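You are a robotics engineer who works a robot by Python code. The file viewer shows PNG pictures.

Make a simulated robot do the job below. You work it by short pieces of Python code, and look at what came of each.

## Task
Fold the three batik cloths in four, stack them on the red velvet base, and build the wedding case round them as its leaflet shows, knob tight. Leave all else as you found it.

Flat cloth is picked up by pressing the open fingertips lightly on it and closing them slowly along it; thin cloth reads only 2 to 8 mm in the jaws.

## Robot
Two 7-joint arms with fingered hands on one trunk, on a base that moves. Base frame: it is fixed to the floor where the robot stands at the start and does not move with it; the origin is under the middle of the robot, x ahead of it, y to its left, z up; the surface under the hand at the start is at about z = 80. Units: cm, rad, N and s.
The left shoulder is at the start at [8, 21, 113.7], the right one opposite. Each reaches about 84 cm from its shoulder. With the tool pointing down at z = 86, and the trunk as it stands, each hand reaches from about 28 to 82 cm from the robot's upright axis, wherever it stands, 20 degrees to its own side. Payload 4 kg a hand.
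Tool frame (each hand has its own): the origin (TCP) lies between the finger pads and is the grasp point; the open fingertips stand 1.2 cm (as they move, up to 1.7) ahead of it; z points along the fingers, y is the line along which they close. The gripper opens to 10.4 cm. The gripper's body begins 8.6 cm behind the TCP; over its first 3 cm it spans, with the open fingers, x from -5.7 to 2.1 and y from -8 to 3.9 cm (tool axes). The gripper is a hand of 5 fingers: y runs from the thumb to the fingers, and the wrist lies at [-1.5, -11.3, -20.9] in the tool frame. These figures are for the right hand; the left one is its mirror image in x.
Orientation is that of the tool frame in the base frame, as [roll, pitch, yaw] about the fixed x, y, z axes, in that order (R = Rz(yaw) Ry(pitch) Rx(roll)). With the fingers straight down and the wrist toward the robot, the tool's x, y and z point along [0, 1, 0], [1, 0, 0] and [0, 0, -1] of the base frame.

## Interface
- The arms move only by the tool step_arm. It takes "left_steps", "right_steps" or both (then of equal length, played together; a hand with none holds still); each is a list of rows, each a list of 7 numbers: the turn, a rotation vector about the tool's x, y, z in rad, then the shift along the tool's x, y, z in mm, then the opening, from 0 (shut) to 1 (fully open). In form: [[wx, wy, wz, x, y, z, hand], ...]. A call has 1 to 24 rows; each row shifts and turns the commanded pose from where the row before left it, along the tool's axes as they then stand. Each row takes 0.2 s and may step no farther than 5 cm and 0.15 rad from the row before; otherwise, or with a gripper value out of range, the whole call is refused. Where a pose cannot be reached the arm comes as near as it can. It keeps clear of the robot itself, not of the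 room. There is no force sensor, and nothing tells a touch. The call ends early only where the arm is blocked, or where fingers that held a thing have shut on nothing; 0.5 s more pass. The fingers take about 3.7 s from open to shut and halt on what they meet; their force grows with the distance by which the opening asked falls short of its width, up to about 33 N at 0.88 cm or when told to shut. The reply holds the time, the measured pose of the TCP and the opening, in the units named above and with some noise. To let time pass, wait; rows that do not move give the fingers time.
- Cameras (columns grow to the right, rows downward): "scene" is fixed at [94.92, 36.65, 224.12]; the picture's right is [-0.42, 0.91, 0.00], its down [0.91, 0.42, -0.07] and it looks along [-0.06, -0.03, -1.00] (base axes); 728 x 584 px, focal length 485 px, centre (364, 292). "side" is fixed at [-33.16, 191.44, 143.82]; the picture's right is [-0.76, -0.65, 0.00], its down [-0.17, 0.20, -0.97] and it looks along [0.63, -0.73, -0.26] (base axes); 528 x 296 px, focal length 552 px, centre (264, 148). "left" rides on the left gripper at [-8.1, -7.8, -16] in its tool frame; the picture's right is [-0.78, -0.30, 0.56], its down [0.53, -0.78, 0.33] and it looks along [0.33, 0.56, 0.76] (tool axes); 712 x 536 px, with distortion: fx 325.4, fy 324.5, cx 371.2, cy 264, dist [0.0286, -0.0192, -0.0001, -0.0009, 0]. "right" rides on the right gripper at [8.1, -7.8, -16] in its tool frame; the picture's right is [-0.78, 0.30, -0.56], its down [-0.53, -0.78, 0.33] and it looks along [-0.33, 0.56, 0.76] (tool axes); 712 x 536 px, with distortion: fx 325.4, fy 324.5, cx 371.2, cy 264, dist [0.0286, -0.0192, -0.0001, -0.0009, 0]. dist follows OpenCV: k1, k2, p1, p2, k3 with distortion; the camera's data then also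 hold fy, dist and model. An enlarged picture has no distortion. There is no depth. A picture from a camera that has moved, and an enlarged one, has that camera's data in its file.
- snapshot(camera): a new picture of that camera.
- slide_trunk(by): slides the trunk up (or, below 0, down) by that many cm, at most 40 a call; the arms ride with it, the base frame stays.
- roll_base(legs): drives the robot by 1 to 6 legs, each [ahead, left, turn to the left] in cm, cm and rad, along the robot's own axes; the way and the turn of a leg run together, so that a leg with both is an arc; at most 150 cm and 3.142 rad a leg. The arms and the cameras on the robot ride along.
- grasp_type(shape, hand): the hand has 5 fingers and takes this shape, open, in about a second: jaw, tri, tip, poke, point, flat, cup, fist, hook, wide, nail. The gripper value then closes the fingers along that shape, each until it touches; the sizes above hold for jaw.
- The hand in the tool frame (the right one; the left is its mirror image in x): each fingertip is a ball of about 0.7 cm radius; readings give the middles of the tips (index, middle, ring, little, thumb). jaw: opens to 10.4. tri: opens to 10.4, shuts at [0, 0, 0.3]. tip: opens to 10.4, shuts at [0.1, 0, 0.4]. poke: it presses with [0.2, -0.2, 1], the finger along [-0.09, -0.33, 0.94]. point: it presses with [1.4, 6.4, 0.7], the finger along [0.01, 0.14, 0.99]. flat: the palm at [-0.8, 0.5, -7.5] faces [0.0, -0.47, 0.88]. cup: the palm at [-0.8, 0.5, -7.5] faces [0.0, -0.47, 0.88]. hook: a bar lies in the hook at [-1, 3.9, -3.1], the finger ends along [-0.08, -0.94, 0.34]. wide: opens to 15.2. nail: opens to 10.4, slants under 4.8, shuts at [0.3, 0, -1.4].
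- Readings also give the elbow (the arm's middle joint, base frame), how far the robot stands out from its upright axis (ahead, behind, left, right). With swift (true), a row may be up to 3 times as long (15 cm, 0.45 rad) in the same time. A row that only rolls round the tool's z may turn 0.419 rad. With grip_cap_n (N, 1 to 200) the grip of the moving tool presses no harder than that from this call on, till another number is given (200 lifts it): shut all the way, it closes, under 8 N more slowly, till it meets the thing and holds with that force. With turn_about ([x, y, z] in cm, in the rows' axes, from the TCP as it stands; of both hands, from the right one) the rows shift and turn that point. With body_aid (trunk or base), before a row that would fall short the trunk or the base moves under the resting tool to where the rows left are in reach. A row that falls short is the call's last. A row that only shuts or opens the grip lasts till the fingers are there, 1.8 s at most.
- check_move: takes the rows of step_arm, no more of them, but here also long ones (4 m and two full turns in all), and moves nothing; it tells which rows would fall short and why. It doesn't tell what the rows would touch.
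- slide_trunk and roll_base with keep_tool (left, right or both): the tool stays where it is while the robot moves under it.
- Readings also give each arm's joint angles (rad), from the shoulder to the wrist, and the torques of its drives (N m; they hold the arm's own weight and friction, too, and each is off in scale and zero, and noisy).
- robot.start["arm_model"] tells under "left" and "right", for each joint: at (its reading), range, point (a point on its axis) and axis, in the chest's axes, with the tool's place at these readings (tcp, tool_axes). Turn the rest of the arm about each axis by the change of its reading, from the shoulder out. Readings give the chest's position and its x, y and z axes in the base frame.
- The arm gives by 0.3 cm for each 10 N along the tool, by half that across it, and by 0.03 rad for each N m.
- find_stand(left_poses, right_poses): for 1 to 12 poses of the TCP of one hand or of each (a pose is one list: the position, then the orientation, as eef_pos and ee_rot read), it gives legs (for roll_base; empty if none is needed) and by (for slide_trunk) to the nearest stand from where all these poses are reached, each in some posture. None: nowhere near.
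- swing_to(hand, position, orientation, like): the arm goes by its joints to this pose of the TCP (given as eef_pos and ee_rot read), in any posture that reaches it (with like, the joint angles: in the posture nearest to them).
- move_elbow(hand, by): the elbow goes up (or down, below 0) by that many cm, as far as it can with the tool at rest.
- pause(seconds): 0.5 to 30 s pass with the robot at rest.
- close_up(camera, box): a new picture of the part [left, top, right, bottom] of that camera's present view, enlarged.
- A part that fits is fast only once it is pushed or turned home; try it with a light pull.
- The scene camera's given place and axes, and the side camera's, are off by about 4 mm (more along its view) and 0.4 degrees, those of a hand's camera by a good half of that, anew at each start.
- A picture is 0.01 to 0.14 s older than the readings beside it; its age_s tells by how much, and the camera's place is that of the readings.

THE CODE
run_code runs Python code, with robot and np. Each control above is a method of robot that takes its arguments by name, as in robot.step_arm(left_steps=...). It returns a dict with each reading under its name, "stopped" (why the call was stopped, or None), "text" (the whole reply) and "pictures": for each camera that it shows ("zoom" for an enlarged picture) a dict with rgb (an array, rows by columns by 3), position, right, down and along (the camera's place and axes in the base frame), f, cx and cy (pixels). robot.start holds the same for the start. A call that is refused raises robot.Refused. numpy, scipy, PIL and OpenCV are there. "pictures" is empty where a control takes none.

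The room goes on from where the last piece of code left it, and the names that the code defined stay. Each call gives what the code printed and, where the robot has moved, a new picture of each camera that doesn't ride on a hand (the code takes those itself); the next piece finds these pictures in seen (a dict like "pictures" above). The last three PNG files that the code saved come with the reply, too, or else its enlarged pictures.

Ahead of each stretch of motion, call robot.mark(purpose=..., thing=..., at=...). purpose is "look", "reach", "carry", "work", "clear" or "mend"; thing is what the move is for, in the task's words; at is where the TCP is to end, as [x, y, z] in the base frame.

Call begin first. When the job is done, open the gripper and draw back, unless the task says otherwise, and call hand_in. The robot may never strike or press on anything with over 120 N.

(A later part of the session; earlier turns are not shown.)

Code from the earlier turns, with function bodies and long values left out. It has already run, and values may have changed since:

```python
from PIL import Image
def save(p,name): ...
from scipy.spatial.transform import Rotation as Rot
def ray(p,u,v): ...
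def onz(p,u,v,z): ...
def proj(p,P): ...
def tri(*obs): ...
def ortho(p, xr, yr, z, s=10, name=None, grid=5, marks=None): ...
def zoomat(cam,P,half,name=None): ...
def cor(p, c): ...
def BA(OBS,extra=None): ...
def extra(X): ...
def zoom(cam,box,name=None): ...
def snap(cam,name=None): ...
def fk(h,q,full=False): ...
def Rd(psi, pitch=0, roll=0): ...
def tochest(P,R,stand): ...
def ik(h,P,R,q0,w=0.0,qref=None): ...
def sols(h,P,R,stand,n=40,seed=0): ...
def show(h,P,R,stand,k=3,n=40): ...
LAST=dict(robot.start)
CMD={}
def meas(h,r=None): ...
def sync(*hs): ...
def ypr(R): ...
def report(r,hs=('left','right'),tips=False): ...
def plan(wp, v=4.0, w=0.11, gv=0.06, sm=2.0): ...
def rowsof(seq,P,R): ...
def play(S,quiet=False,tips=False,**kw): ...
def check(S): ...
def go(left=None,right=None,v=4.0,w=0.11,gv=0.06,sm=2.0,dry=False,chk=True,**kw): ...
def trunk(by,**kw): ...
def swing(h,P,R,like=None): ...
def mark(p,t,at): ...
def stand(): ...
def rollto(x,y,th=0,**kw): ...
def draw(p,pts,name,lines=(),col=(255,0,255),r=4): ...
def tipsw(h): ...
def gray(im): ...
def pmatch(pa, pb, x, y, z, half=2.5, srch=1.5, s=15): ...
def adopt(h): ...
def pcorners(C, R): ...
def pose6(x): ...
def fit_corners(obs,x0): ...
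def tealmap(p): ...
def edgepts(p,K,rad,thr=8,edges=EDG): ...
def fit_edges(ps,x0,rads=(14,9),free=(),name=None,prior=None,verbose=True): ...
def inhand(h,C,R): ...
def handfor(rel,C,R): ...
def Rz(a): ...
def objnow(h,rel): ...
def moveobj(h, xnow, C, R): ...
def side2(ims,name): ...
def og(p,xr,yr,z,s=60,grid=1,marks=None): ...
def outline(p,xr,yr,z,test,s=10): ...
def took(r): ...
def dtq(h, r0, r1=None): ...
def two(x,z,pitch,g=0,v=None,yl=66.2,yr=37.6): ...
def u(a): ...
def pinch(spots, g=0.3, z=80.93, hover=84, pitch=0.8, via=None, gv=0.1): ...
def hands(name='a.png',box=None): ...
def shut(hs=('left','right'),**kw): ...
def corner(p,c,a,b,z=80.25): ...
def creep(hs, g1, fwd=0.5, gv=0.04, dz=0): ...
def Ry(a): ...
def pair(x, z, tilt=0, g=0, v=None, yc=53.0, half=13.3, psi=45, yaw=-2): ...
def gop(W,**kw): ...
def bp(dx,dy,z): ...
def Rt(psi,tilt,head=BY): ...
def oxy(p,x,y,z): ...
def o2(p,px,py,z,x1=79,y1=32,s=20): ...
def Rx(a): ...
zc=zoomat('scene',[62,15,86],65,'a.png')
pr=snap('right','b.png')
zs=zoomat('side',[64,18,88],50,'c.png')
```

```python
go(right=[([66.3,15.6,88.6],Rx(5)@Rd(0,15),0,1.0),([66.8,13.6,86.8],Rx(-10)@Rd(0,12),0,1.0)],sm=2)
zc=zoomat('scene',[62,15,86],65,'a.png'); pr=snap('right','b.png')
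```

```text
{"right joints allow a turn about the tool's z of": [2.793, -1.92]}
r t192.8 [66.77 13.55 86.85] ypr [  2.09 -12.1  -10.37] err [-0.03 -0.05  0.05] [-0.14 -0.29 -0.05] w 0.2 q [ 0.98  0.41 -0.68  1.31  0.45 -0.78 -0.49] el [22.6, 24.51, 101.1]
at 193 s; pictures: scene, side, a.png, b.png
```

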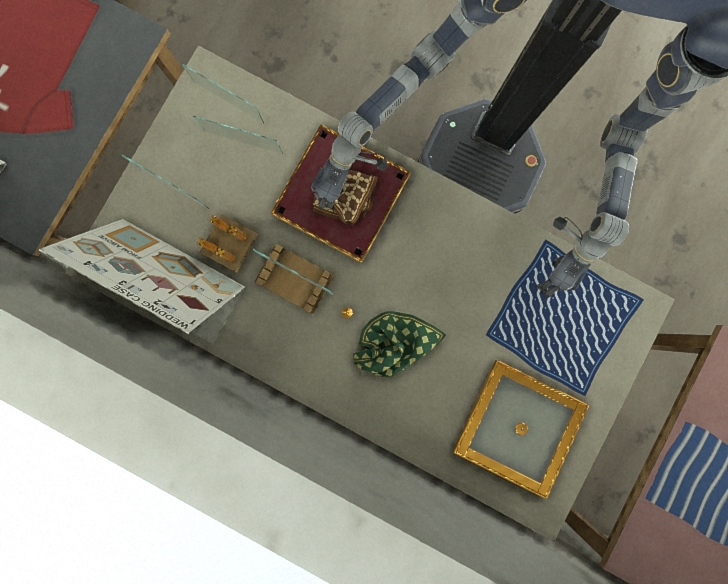

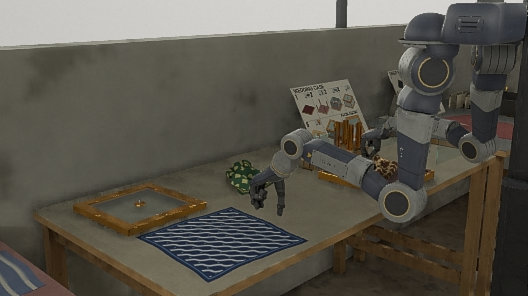

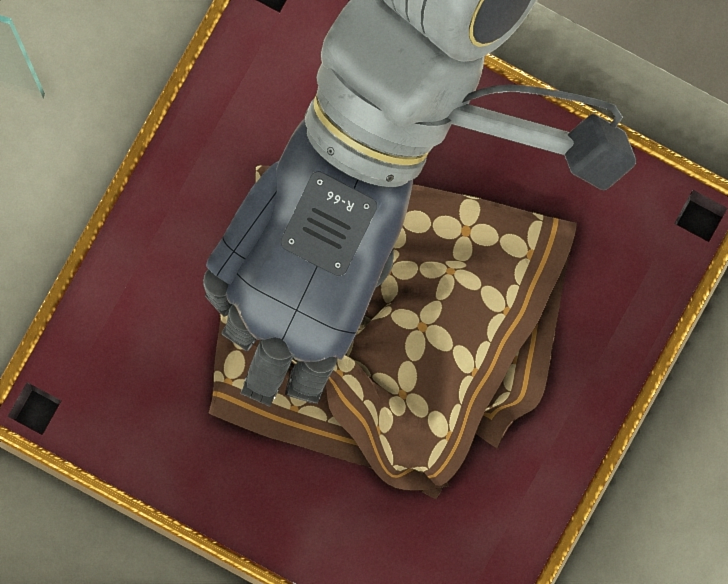

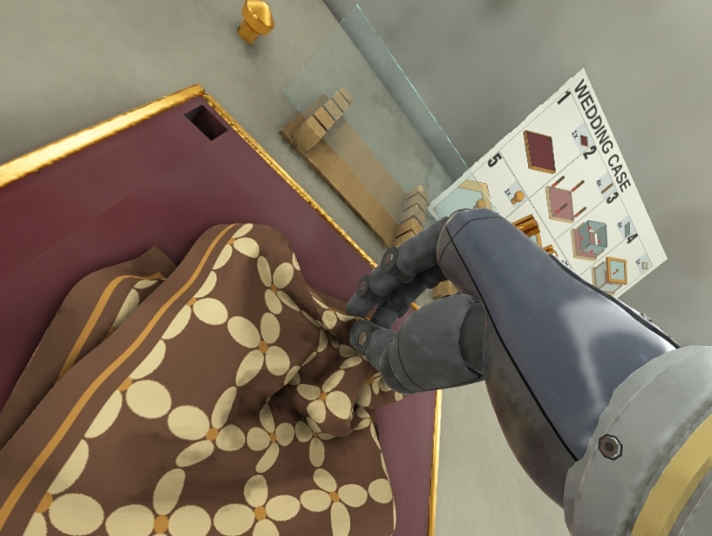

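```python
print(LAST['time'], CMD['right'][0])
mark('clear','folded brown batik cloth',[60,33,97])
P,R=CMD['right']
go(right=[(P+[0.6,-0.3,0],R,0.0,0.6),(P+[0.6,-0.3,0.3],R,0.35),(P+[0.5,0,6],Rd(0,5),0.45,2),([60,33,97],Rd(0),0.5,3.5)],sm=1.5,gv=0.07)
zc=zoomat('scene',[62,15,84],60,'a.png'); pr=snap('right','c.png')
side2([og(zc,(45,79),(-2,32),83.8,s=20,grid=2)],'b.png')
```

```text
192.8 [66.8 13.6 86.8]
{"right joints allow a turn about the tool's z of": [1.222, -3.491]}
r t197.4 [59.98 33.04 97.01] ypr [-0.1  -0.21  0.  ] err [-0.02  0.04  0.01] [-0.   -0.21 -0.1 ] w 5.04 q [ 0.73  0.38 -0.79  1.86  0.2  -1.47  0.16] el [24.1, 26.4, 100.9]
at 197 s; pictures: scene, side, a.png, c.png, b.png
```

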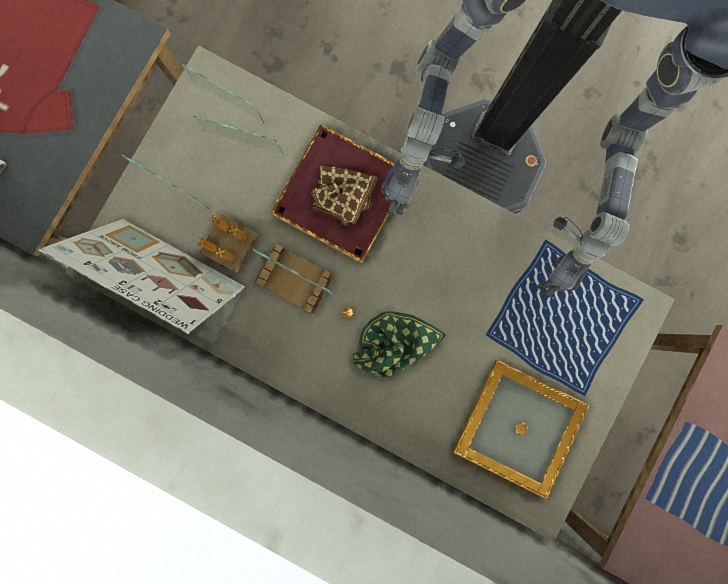

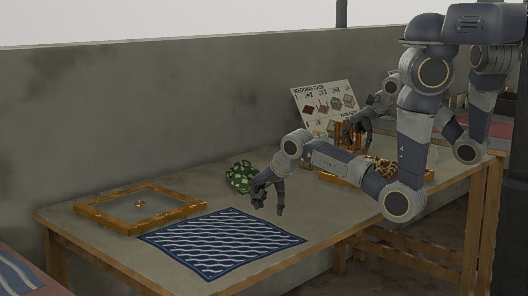

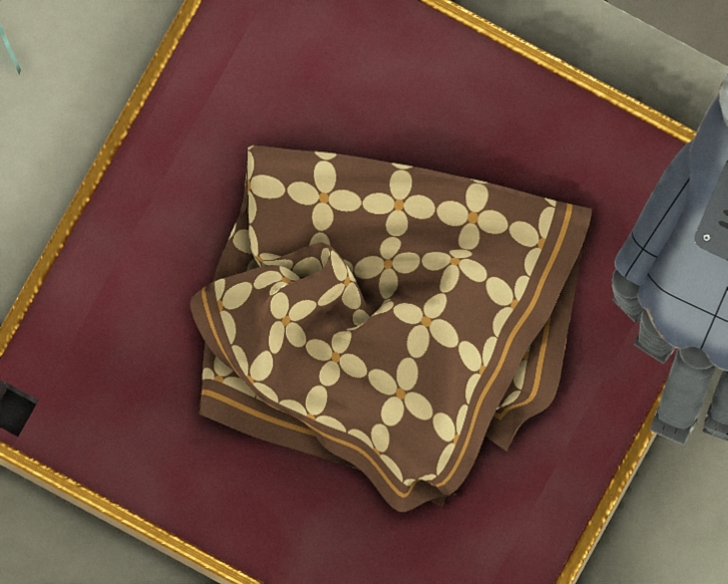

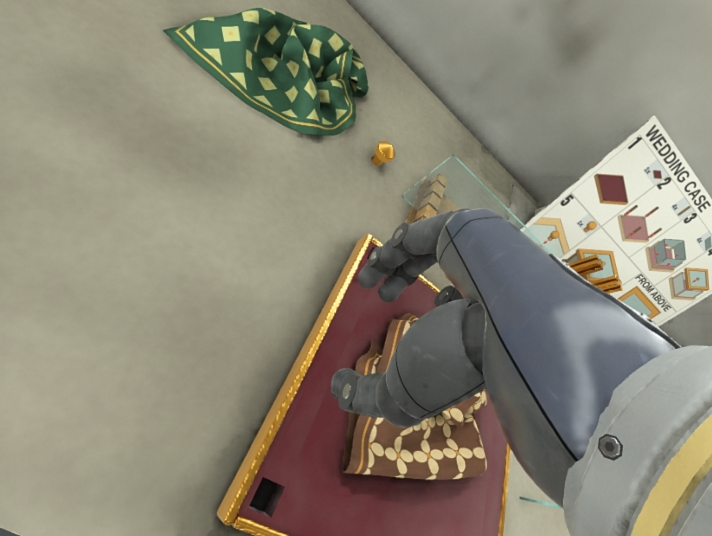

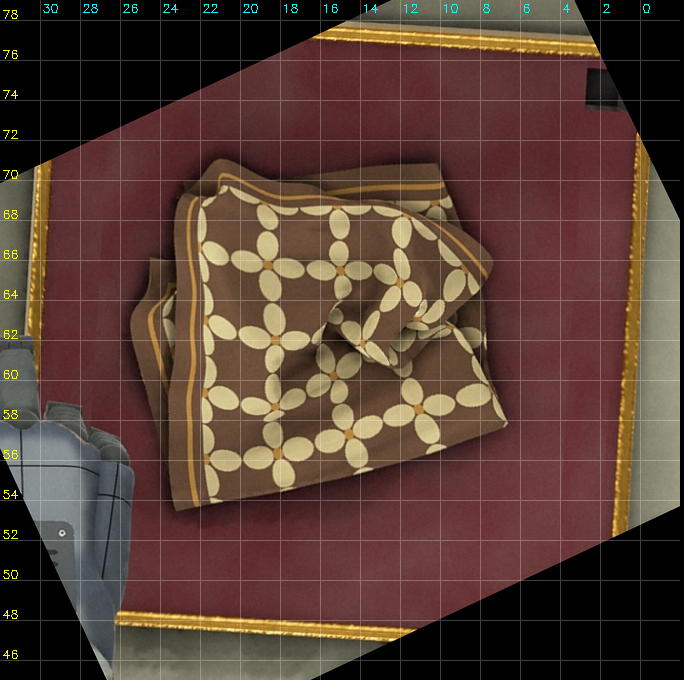

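```python
mark('mend','brown batik cloth, top corner, to unfold it',[69.3,21.5,84.6])
zc=zoomat('scene',[67,20,84],30)
go(right=[([69.5,20.5,90],Rd(45),0.45,3)],sm=2)
pr=zoom('right',[230,250,450,450],'a.png'); save(zc,'b.png')
```

```text
{"right joints allow a turn about the tool's z of": [2.967, -0.524]}
r t199.8 [69.45 20.49 89.95] ypr [44.99  0.09  0.  ] err [-0.05 -0.01 -0.05] [-0.06  0.06 -0.01] w 4.72 q [ 0.74  0.87 -0.68  0.85  1.07 -1.28 -1.13] el [33.0, 18.3, 108.7]
at 200 s; pictures: scene, side, a.png, b.png
```

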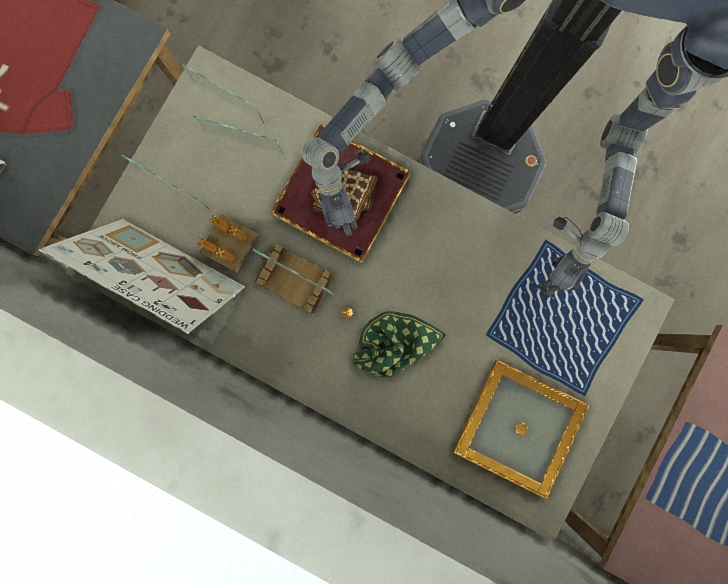

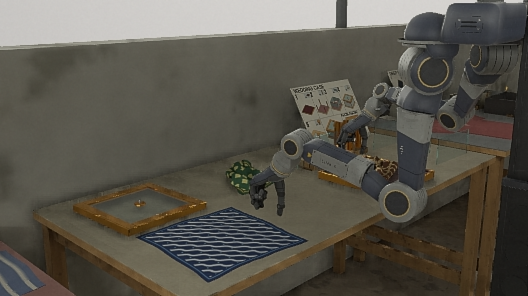

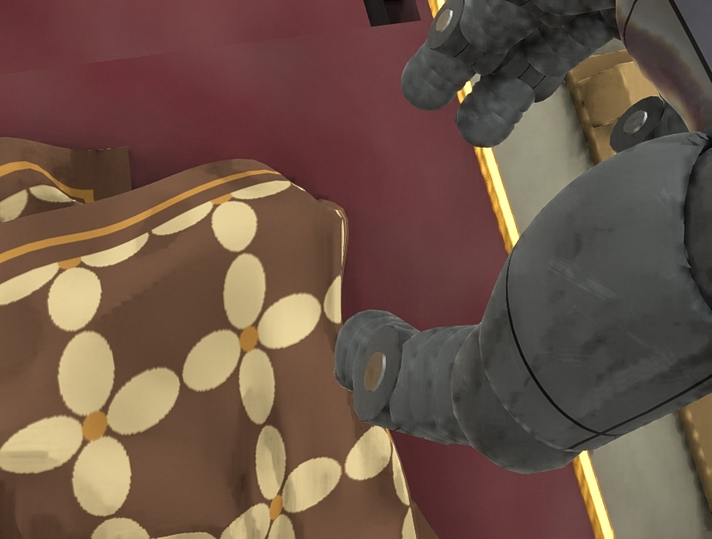

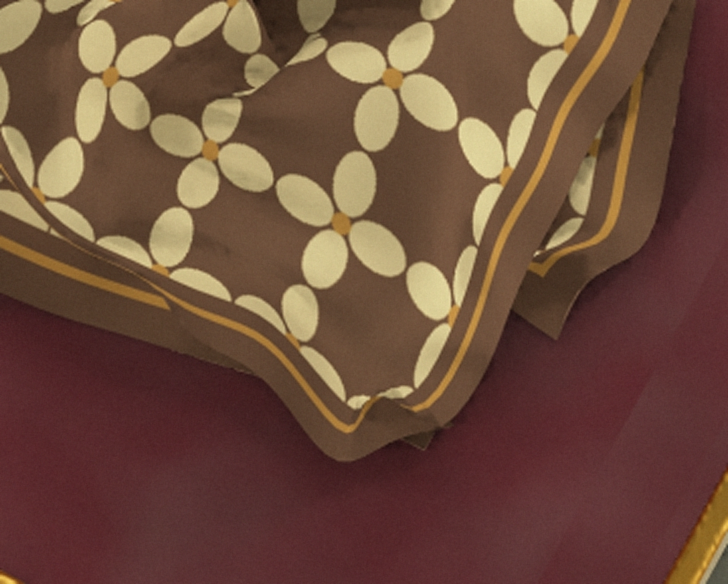

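```python
for a,b in [((341,224),(248,339)),((453,315),(222,200)),((392,79),(94,426)),((210,151),(277,508)),((505,174),(68,264)),((410,393),(289,184)),((556,341),(130,148))]: print(tri((zc,*a),(pr,*b)))
```

```text
(array([66.32, 18.94, 86.35]), [0.05, 0.05])
(array([67.03, 22.18, 85.57]), [0.08, 0.08])
(array([62.7 , 18.6 , 86.64]), [0.04, 0.04])
(array([65.96, 15.32, 85.99]), [0.04, 0.04])
(array([63.35, 21.85, 85.33]), [0.06, 0.06])
(array([69.09, 22.04, 85.17]), [0.04, 0.04])
(array([66.09, 24.42, 83.11]), [0.13, 0.13])
at 200 s; pictures: none, as the robot has not moved
```

```python
R=Rd(43)
go(right=[([68.8,21.6,87.5],R,0.42,1.5),([68.8,21.6,84.85],R,0.42,0.8)],sm=1.5)
p1=zoom('right',[222,200,462,420])
creep(['right'],0.0,fwd=0.15,gv=0.05)
shut(['right']) if LAST['right_gripper_width']>0.8 else None
p2=zoom('right',[222,200,462,420]); side2([p1['rgb'],p2['rgb']],'a.png')
```

```text
{"right joints allow a turn about the tool's z of": [2.793, -0.524]}
r t201.5 [68.74 21.56 84.81] ypr [42.98  0.09  0.17] err [-0.06 -0.04 -0.04] [ 0.06  0.18 -0.02] w 4.32 q [ 0.72  0.79 -0.67  0.8   1.05 -1.17 -1.17] el [32.1, 19.8, 107.0]
{"right joints allow a turn about the tool's z of": [2.793, -0.524]}
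r t204.5 [69.03 21.75 84.91] ypr [42.98  0.09  0.11] err [-0.01 -0.07  0.06] [ 0.02  0.14 -0.02] w 0.48 q [ 0.71  0.79 -0.67  0.79  1.05 -1.16 -1.16] el [32.3, 19.8, 107.1]
   tips [[0.76, 1.14, 0.41], [-1.07, 0.39, 0.1], [-2.52, -0.4, -6.41], [-3.63, -0.57, -7.03], [0.36, -0.22, -0.05]] tq [1.27, 14.91, 2.02, 5.63, 0.64, 0.21, -0.05]
at 205 s; pictures: scene, side, a.png
```

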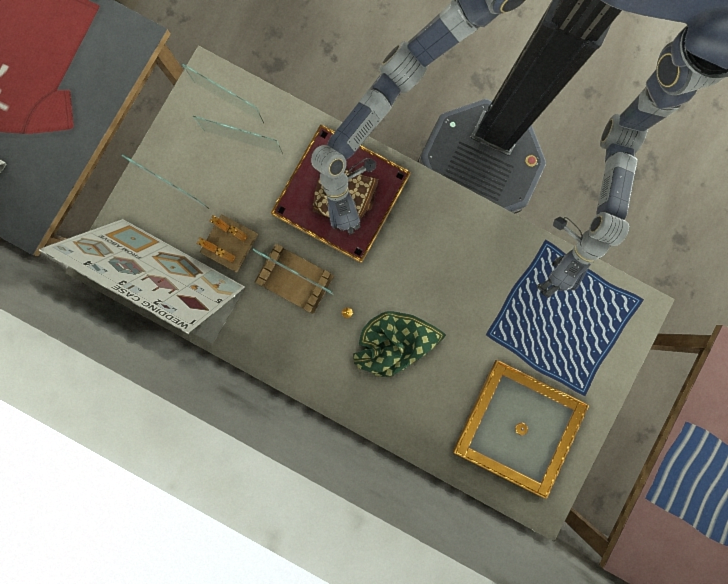

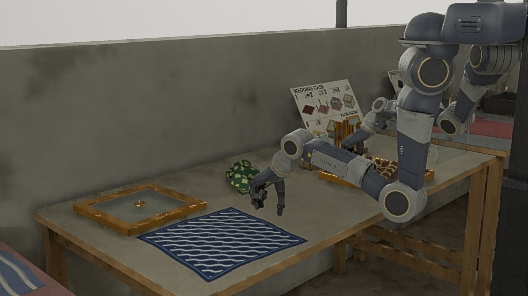

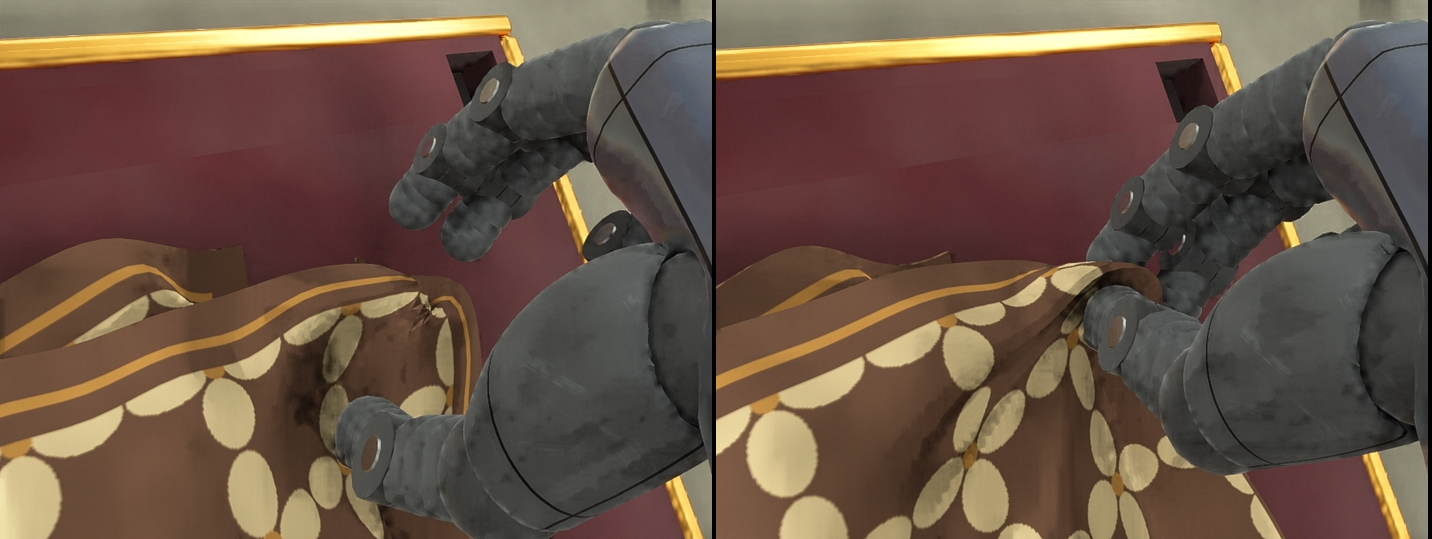

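```python
mark('mend','brown batik cloth, to the free middle of the table',[72,58,127])
W=[([66,21,100],Rd(43,5),0,2.5),([66,27,120],Rd(43,30),0,3),([68,40,128],Rd(43,48),0,3),([74,60,128],Rd(43,48),0,2.5)]
go(right=W,sm=3,tips=True)
zs=zoomat('side',[72,58,104],110,'a.png'); zc=zoomat('scene',[72,58,100],100,'b.png'); pr=snap('right','c.png')
```

```text
{"right joints allow a turn about the tool's z of": [3.316, -2.443]}
{"right joints allow a turn about the tool's z of": [3.491, -2.618]}
r t212.2 [ 73.96  60.   127.93] ypr [ 43.41 -47.7   -0.43] err [-0.04  0.   -0.07] [-0.41  0.02  0.1 ] w 0.0 q [ 0.15  1.02 -0.57  1.5   0.79 -0.84 -0.09] el [42.1, 29.1, 112.2]
   tips [[1.04, 1.27, 0.53], [-0.96, -0.41, -0.22], [-2.52, -0.4, -6.41], [-3.63, -0.57, -7.03], [0.53, -0.05, 0.07]] tq [1.42, 14.8, 3.3, 4.29, 0.15, 1.23, -0.06]
at 214 s; pictures: scene, side, a.png, b.png, c.png
```

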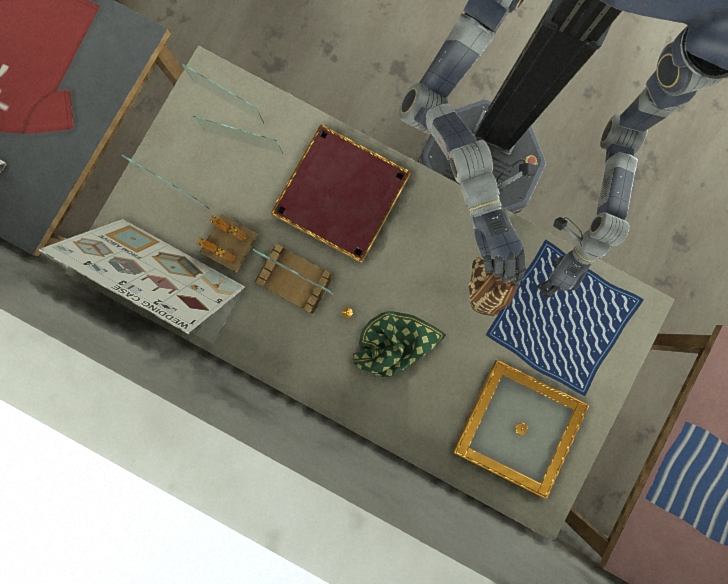

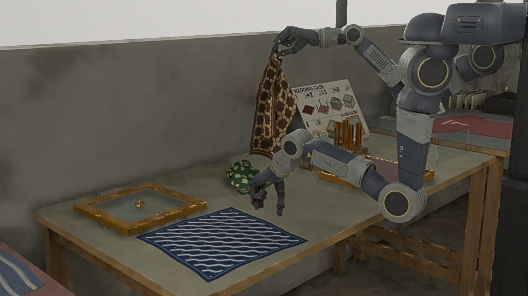

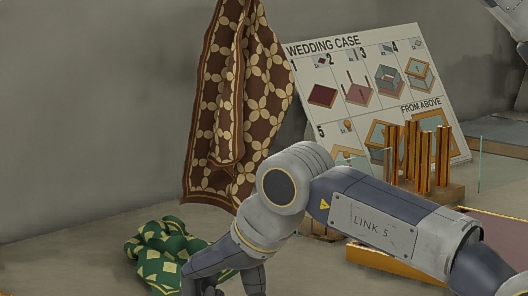

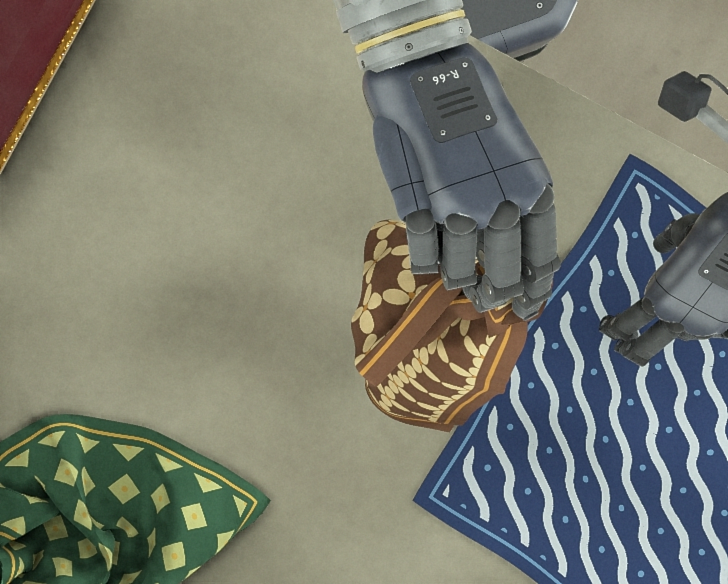

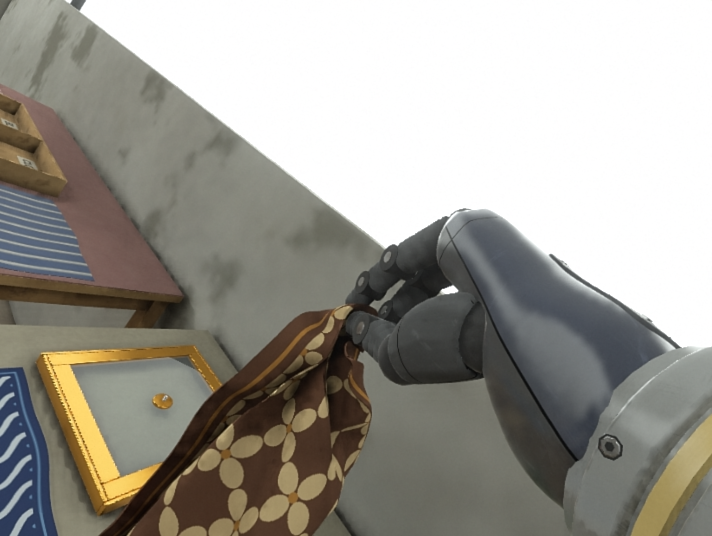

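```python
zs1=zoomat('side',[74,60,120],44); zs2=zoomat('side',[74,60,103],44); zs3=zoomat('side',[74,60,90],44)
Image.fromarray(np.vstack([zs1['rgb'],zs2['rgb'],zs3['rgb']])).save('a.png')
pr=zoom('right',[250,260,430,420],'b.png'); pl=snap('left','c.png')
```

```text
at 214 s; pictures: a.png, b.png, c.png
```

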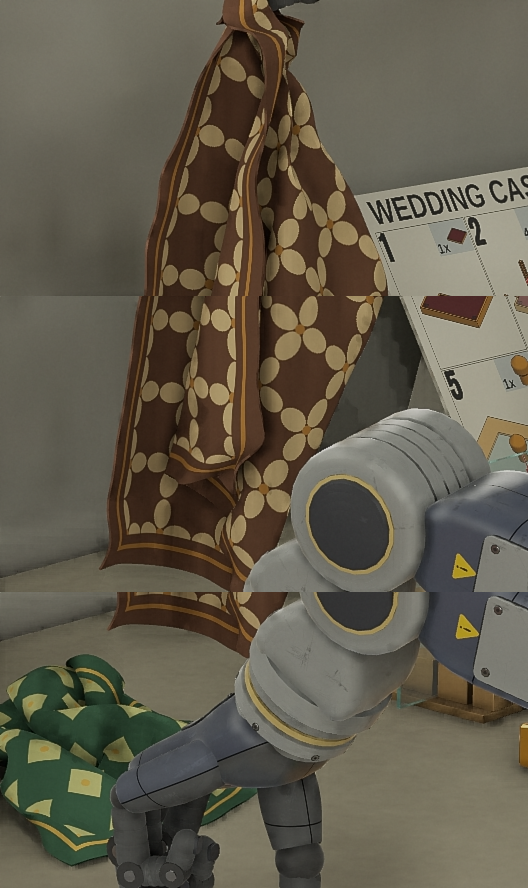

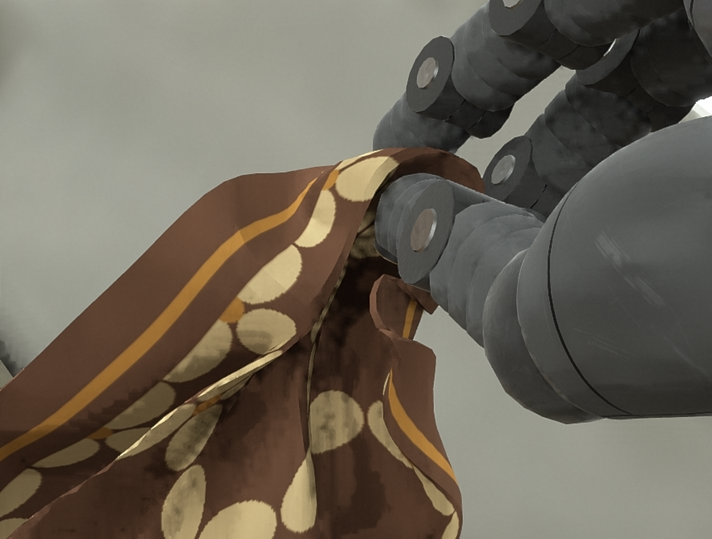

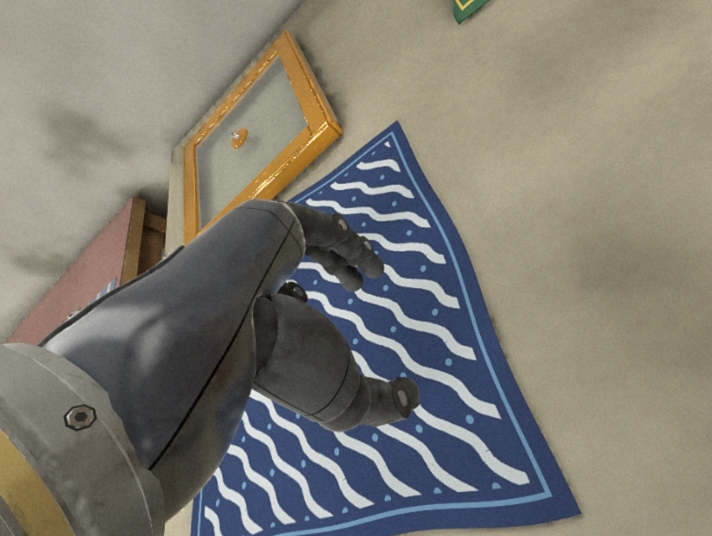

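```python
zc=zoomat('scene',[74,60,108],45,'a.png'); zs=zoomat('side',[74,60,108],75,'b.png')
```

```text
at 214 s; pictures: a.png, b.png
```

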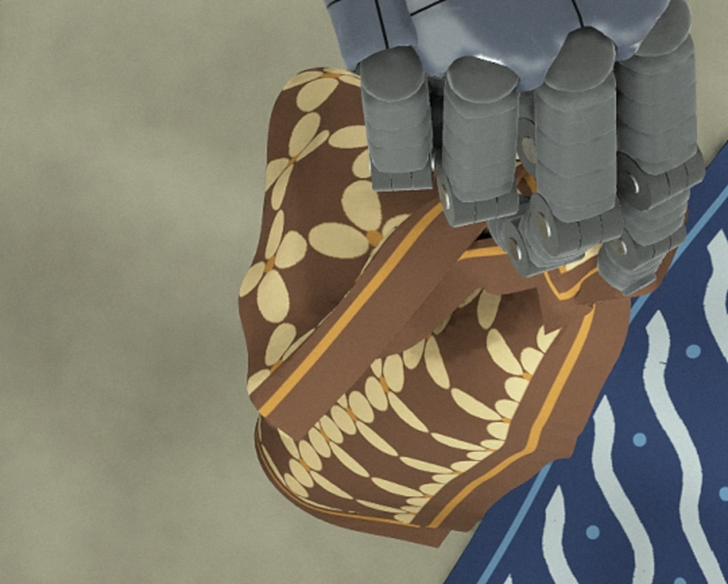

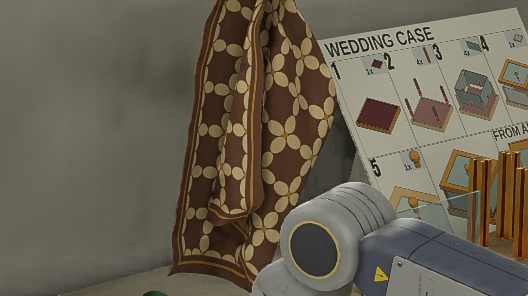

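```python
mark('mend','brown batik cloth, laid out',[73,45,88])
W=[([57,63,121],Rd(85,38),0,2),([58.5,61.5,116],Rd(85,33),0,1.5),([73,46,92],Rd(70,5),0,2.2)]
go(right=W,sm=3)
zc=zoomat('scene',[64,55,82],90); pr=snap('right','b.png'); zs=zoomat('side',[62,58,84],70,'c.png')
side2([og(zc,(44,84),(34,78),80.5,s=16,grid=2)],'a.png')
```

```text
{"right joints allow a turn about the tool's z of": [3.316, -2.269]}
{"right joints allow a turn about the tool's z of": [2.793, -0.349]}
r t220.8 [72.96 45.86 91.98] ypr [69.81 -5.02 -0.17] err [-0.04 -0.14 -0.02] [-0.04 -0.17 -0.2 ] w 0.0 q [ 0.29  0.96 -0.78  0.74  1.28 -1.19 -1.16] el [40.3, 25.8, 111.1]
at 221 s; pictures: scene, side, b.png, c.png, a.png
```

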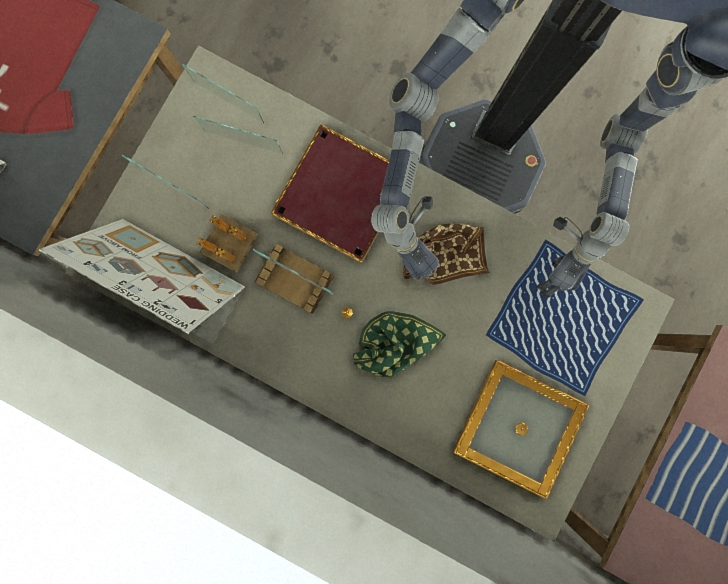

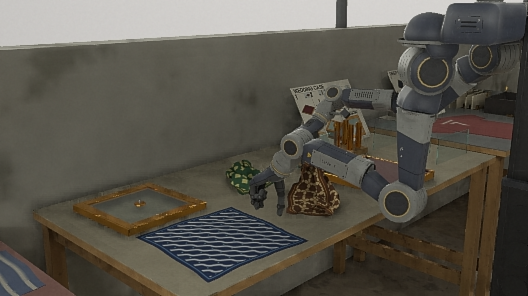

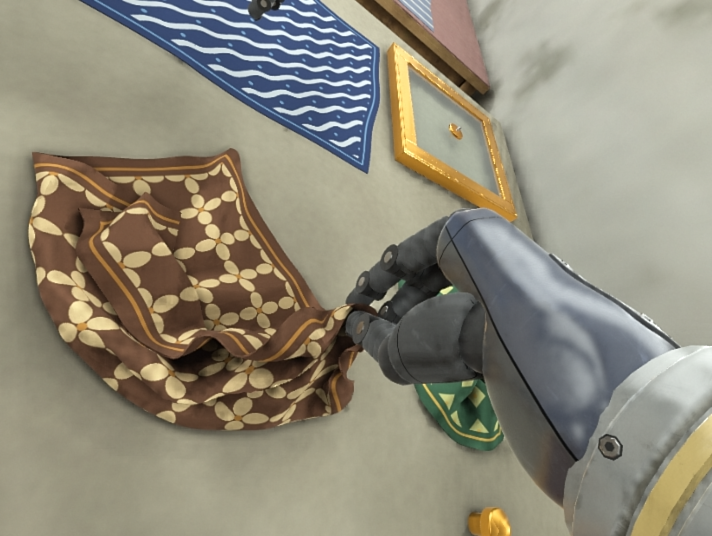

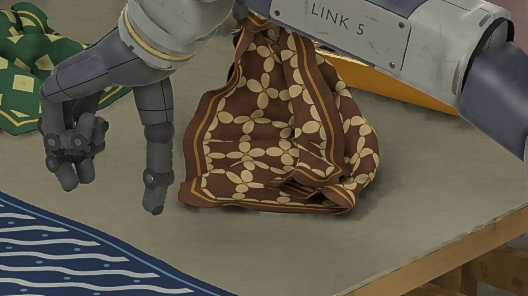

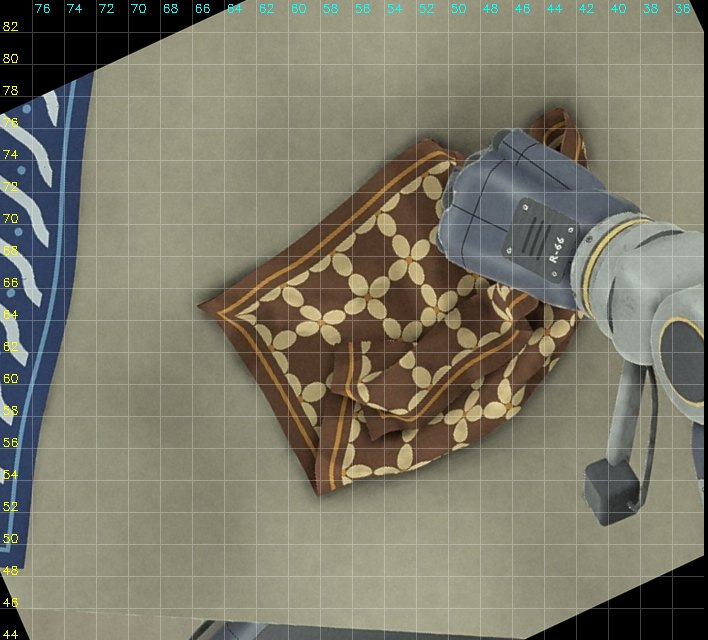

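```python
go(right=[([75.5,42.5,89.5],Rd(62,0),0,1.5),(None,None,0.35),([74,42,95],Rd(55),0.42,2.5)],sm=1.5,gv=0.07)
zc=zoomat('scene',[62,56,82],60,'a.png'); pr=snap('right','b.png'); zs=zoomat('side',[59,58,83],44,'c.png')
```

```text
{"right joints allow a turn about the tool's z of": [2.443, -0.698]}
r t225.1 [73.91 41.89 94.9 ] ypr [55.13  0.09  0.  ] err [-0.09 -0.11 -0.1 ] [-0.07  0.05  0.13] w 4.28 q [ 0.39  0.99 -0.85  0.9   1.12 -1.18 -0.79] el [39.8, 23.4, 111.7]
at 225 s; pictures: scene, side, a.png, b.png, c.png
```

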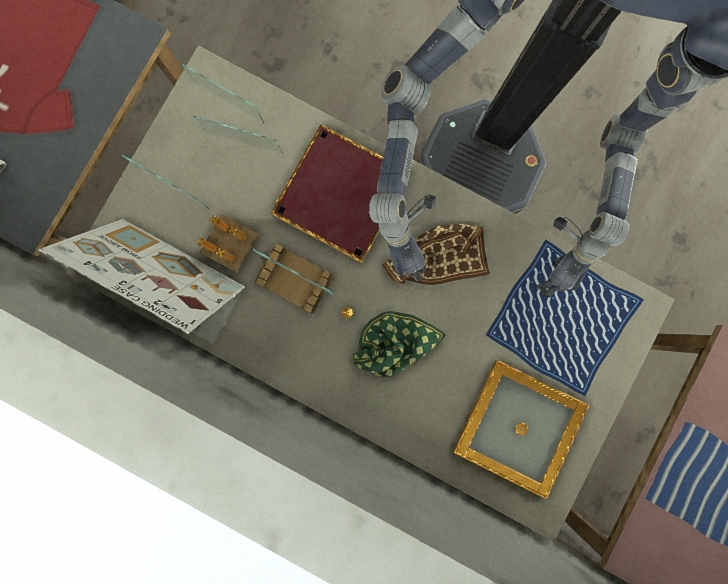

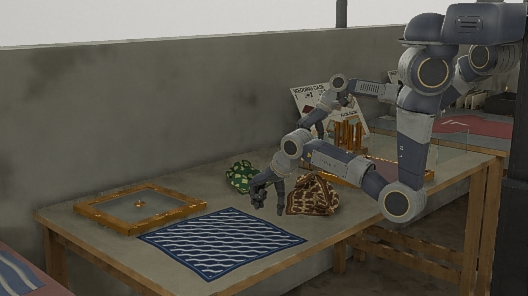

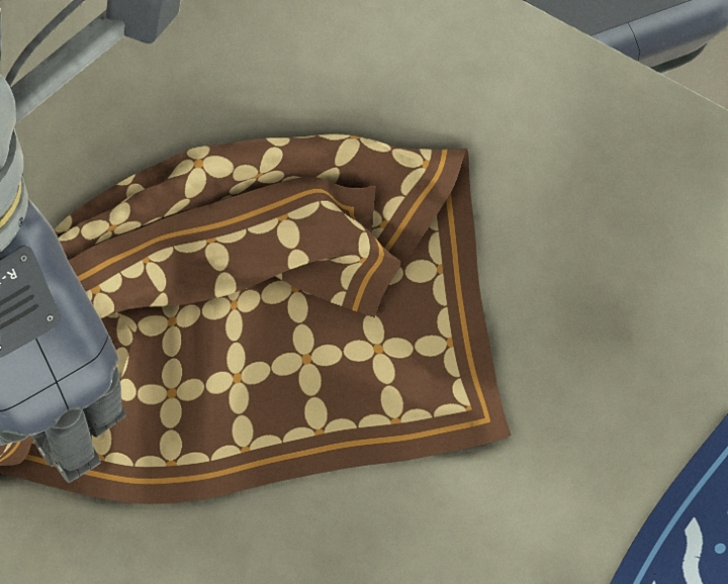

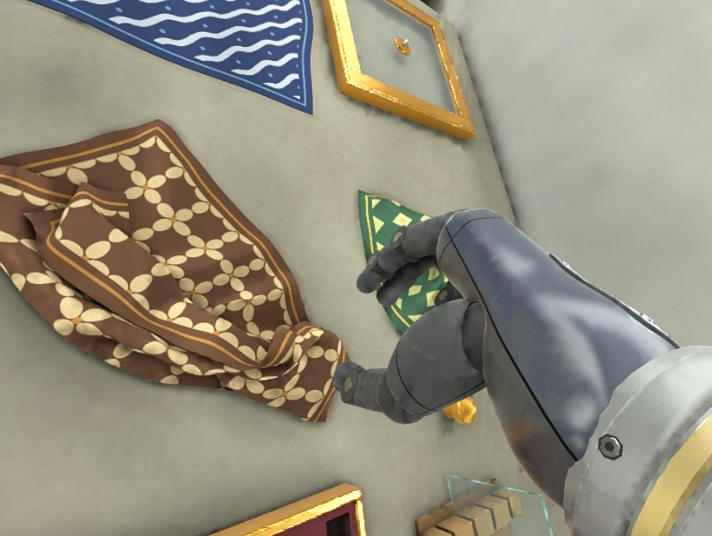

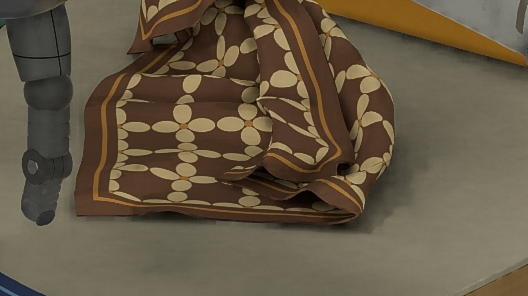

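```python
pr=zoom('right',[0,110,200,310],'a.png'); zc=zoomat('scene',[60,55,82],30,'b.png')
```

```text
at 225 s; pictures: a.png, b.png
```

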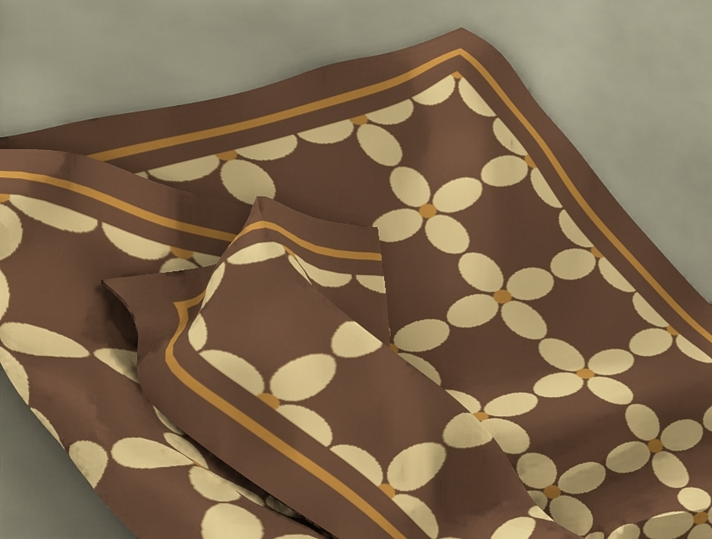

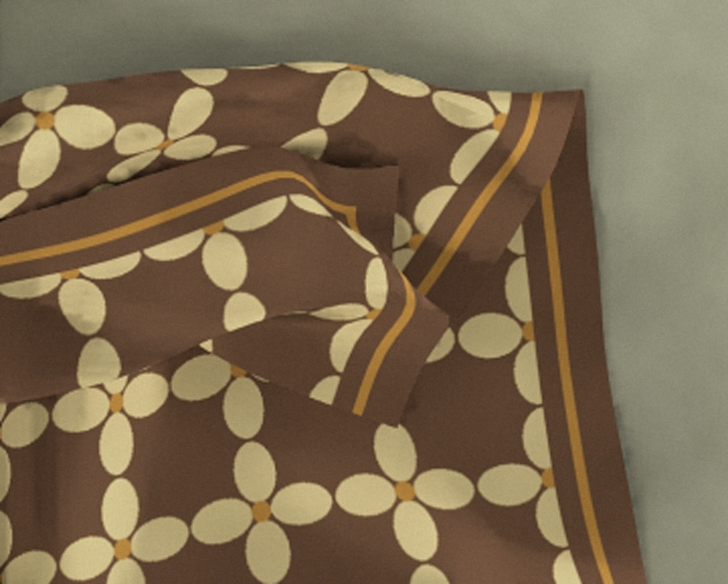

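```python
for a,b in [((399,165),(103,283)),((213,229),(267,401)),((373,316),(291,252)),((447,316),(260,197)),((70,274),(388,491)),((290,176),(170,355)),((398,425),(378,227)),((413,242),(182,254)),((404,492),(502,297))]: print(tri((zc,*a),(pr,*b)))
zc=zoomat('scene',[62,56,82],60)
side2([og(zc,(50,74),(44,70),81,s=28,grid=2)],'a.png')
```

```text
(array([56.71, 54.56, 80.77]), [0.14, 0.14])
(array([60.21, 50.97, 81.45]), [0.08, 0.08])
(array([60.64, 55.37, 81.86]), [0.11, 0.11])
(array([59.92, 57.  , 81.95]), [0.13, 0.13])
(array([62.85, 48.16, 81.99]), [0.11, 0.11])
(array([58.29, 52.13, 81.73]), [0.08, 0.08])
(array([62.6 , 57.17, 80.63]), [0.16, 0.16])
(array([58.21, 55.69, 80.56]), [0.09, 0.09])
(array([64.95, 57.02, 79.17]), [1.79, 1.79])
at 225 s; pictures: a.png
```

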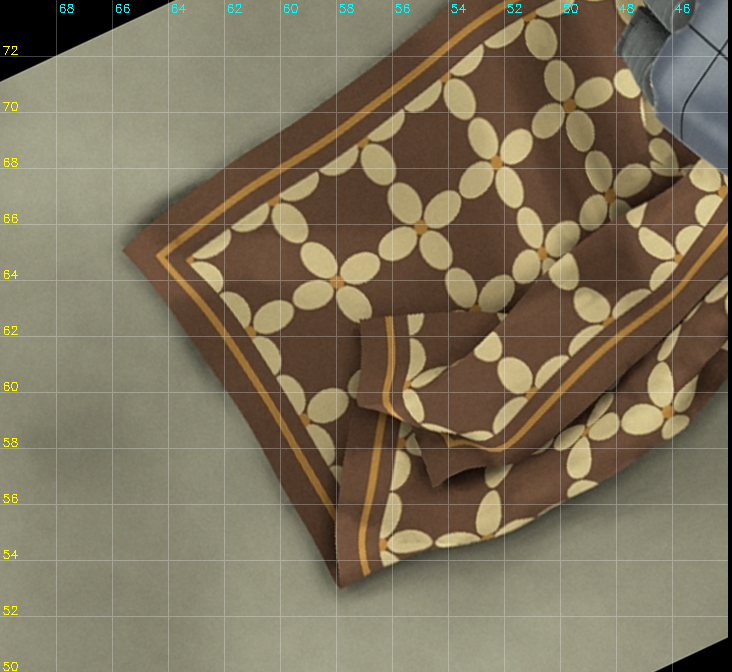

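```python
mark('mend','brown batik cloth, upper free corner',[59.4,53.7,81.8])
R=Rd(-14,0)
go(right=[([61,52,88],R,0.37,3),([59.5,53.7,84],R,0.37,1.5),([59.5,53.7,81.78],R,0.37,0.7)],sm=1.5)
p1=zoom('right',[222,200,462,420])
creep(['right'],0.0,fwd=0.0,gv=0.05)
p2=zoom('right',[222,200,462,420]); side2([p1['rgb'],p2['rgb']],'a.png')
```

```text
{"right joints allow a turn about the tool's z of": [1.571, -2.793]}
r t229.3 [59.43 53.66 81.65] ypr [-13.91  -0.21  -0.23] err [-0.07 -0.04 -0.13] [-0.27 -0.14  0.09] w 3.92 q [ 0.07  0.42 -1.    1.31 -0.25 -1.28  1.21] el [29.0, 31.5, 101.5]
{"right joints allow a turn about the tool's z of": [1.571, -2.793]}
r t231.6 [59.43 53.66 81.68] ypr [-13.91  -0.09  -0.11] err [-0.07 -0.04 -0.1 ] [-0.13 -0.06  0.09] w 0.16 q [ 0.07  0.42 -1.    1.31 -0.25 -1.28  1.21] el [29.0, 31.5, 101.5]
   tips [[0.98, 0.8, 0.45], [-0.85, -0.22, -0.18], [-2.48, -0.42, -6.51], [-3.67, -0.44, -7.04], [0.14, 0.13, -0.12]] tq [1.03, 9.62, 1.52, 5.65, -0.65, 0.1, -0.05]
at 232 s; pictures: scene, side, a.png
```

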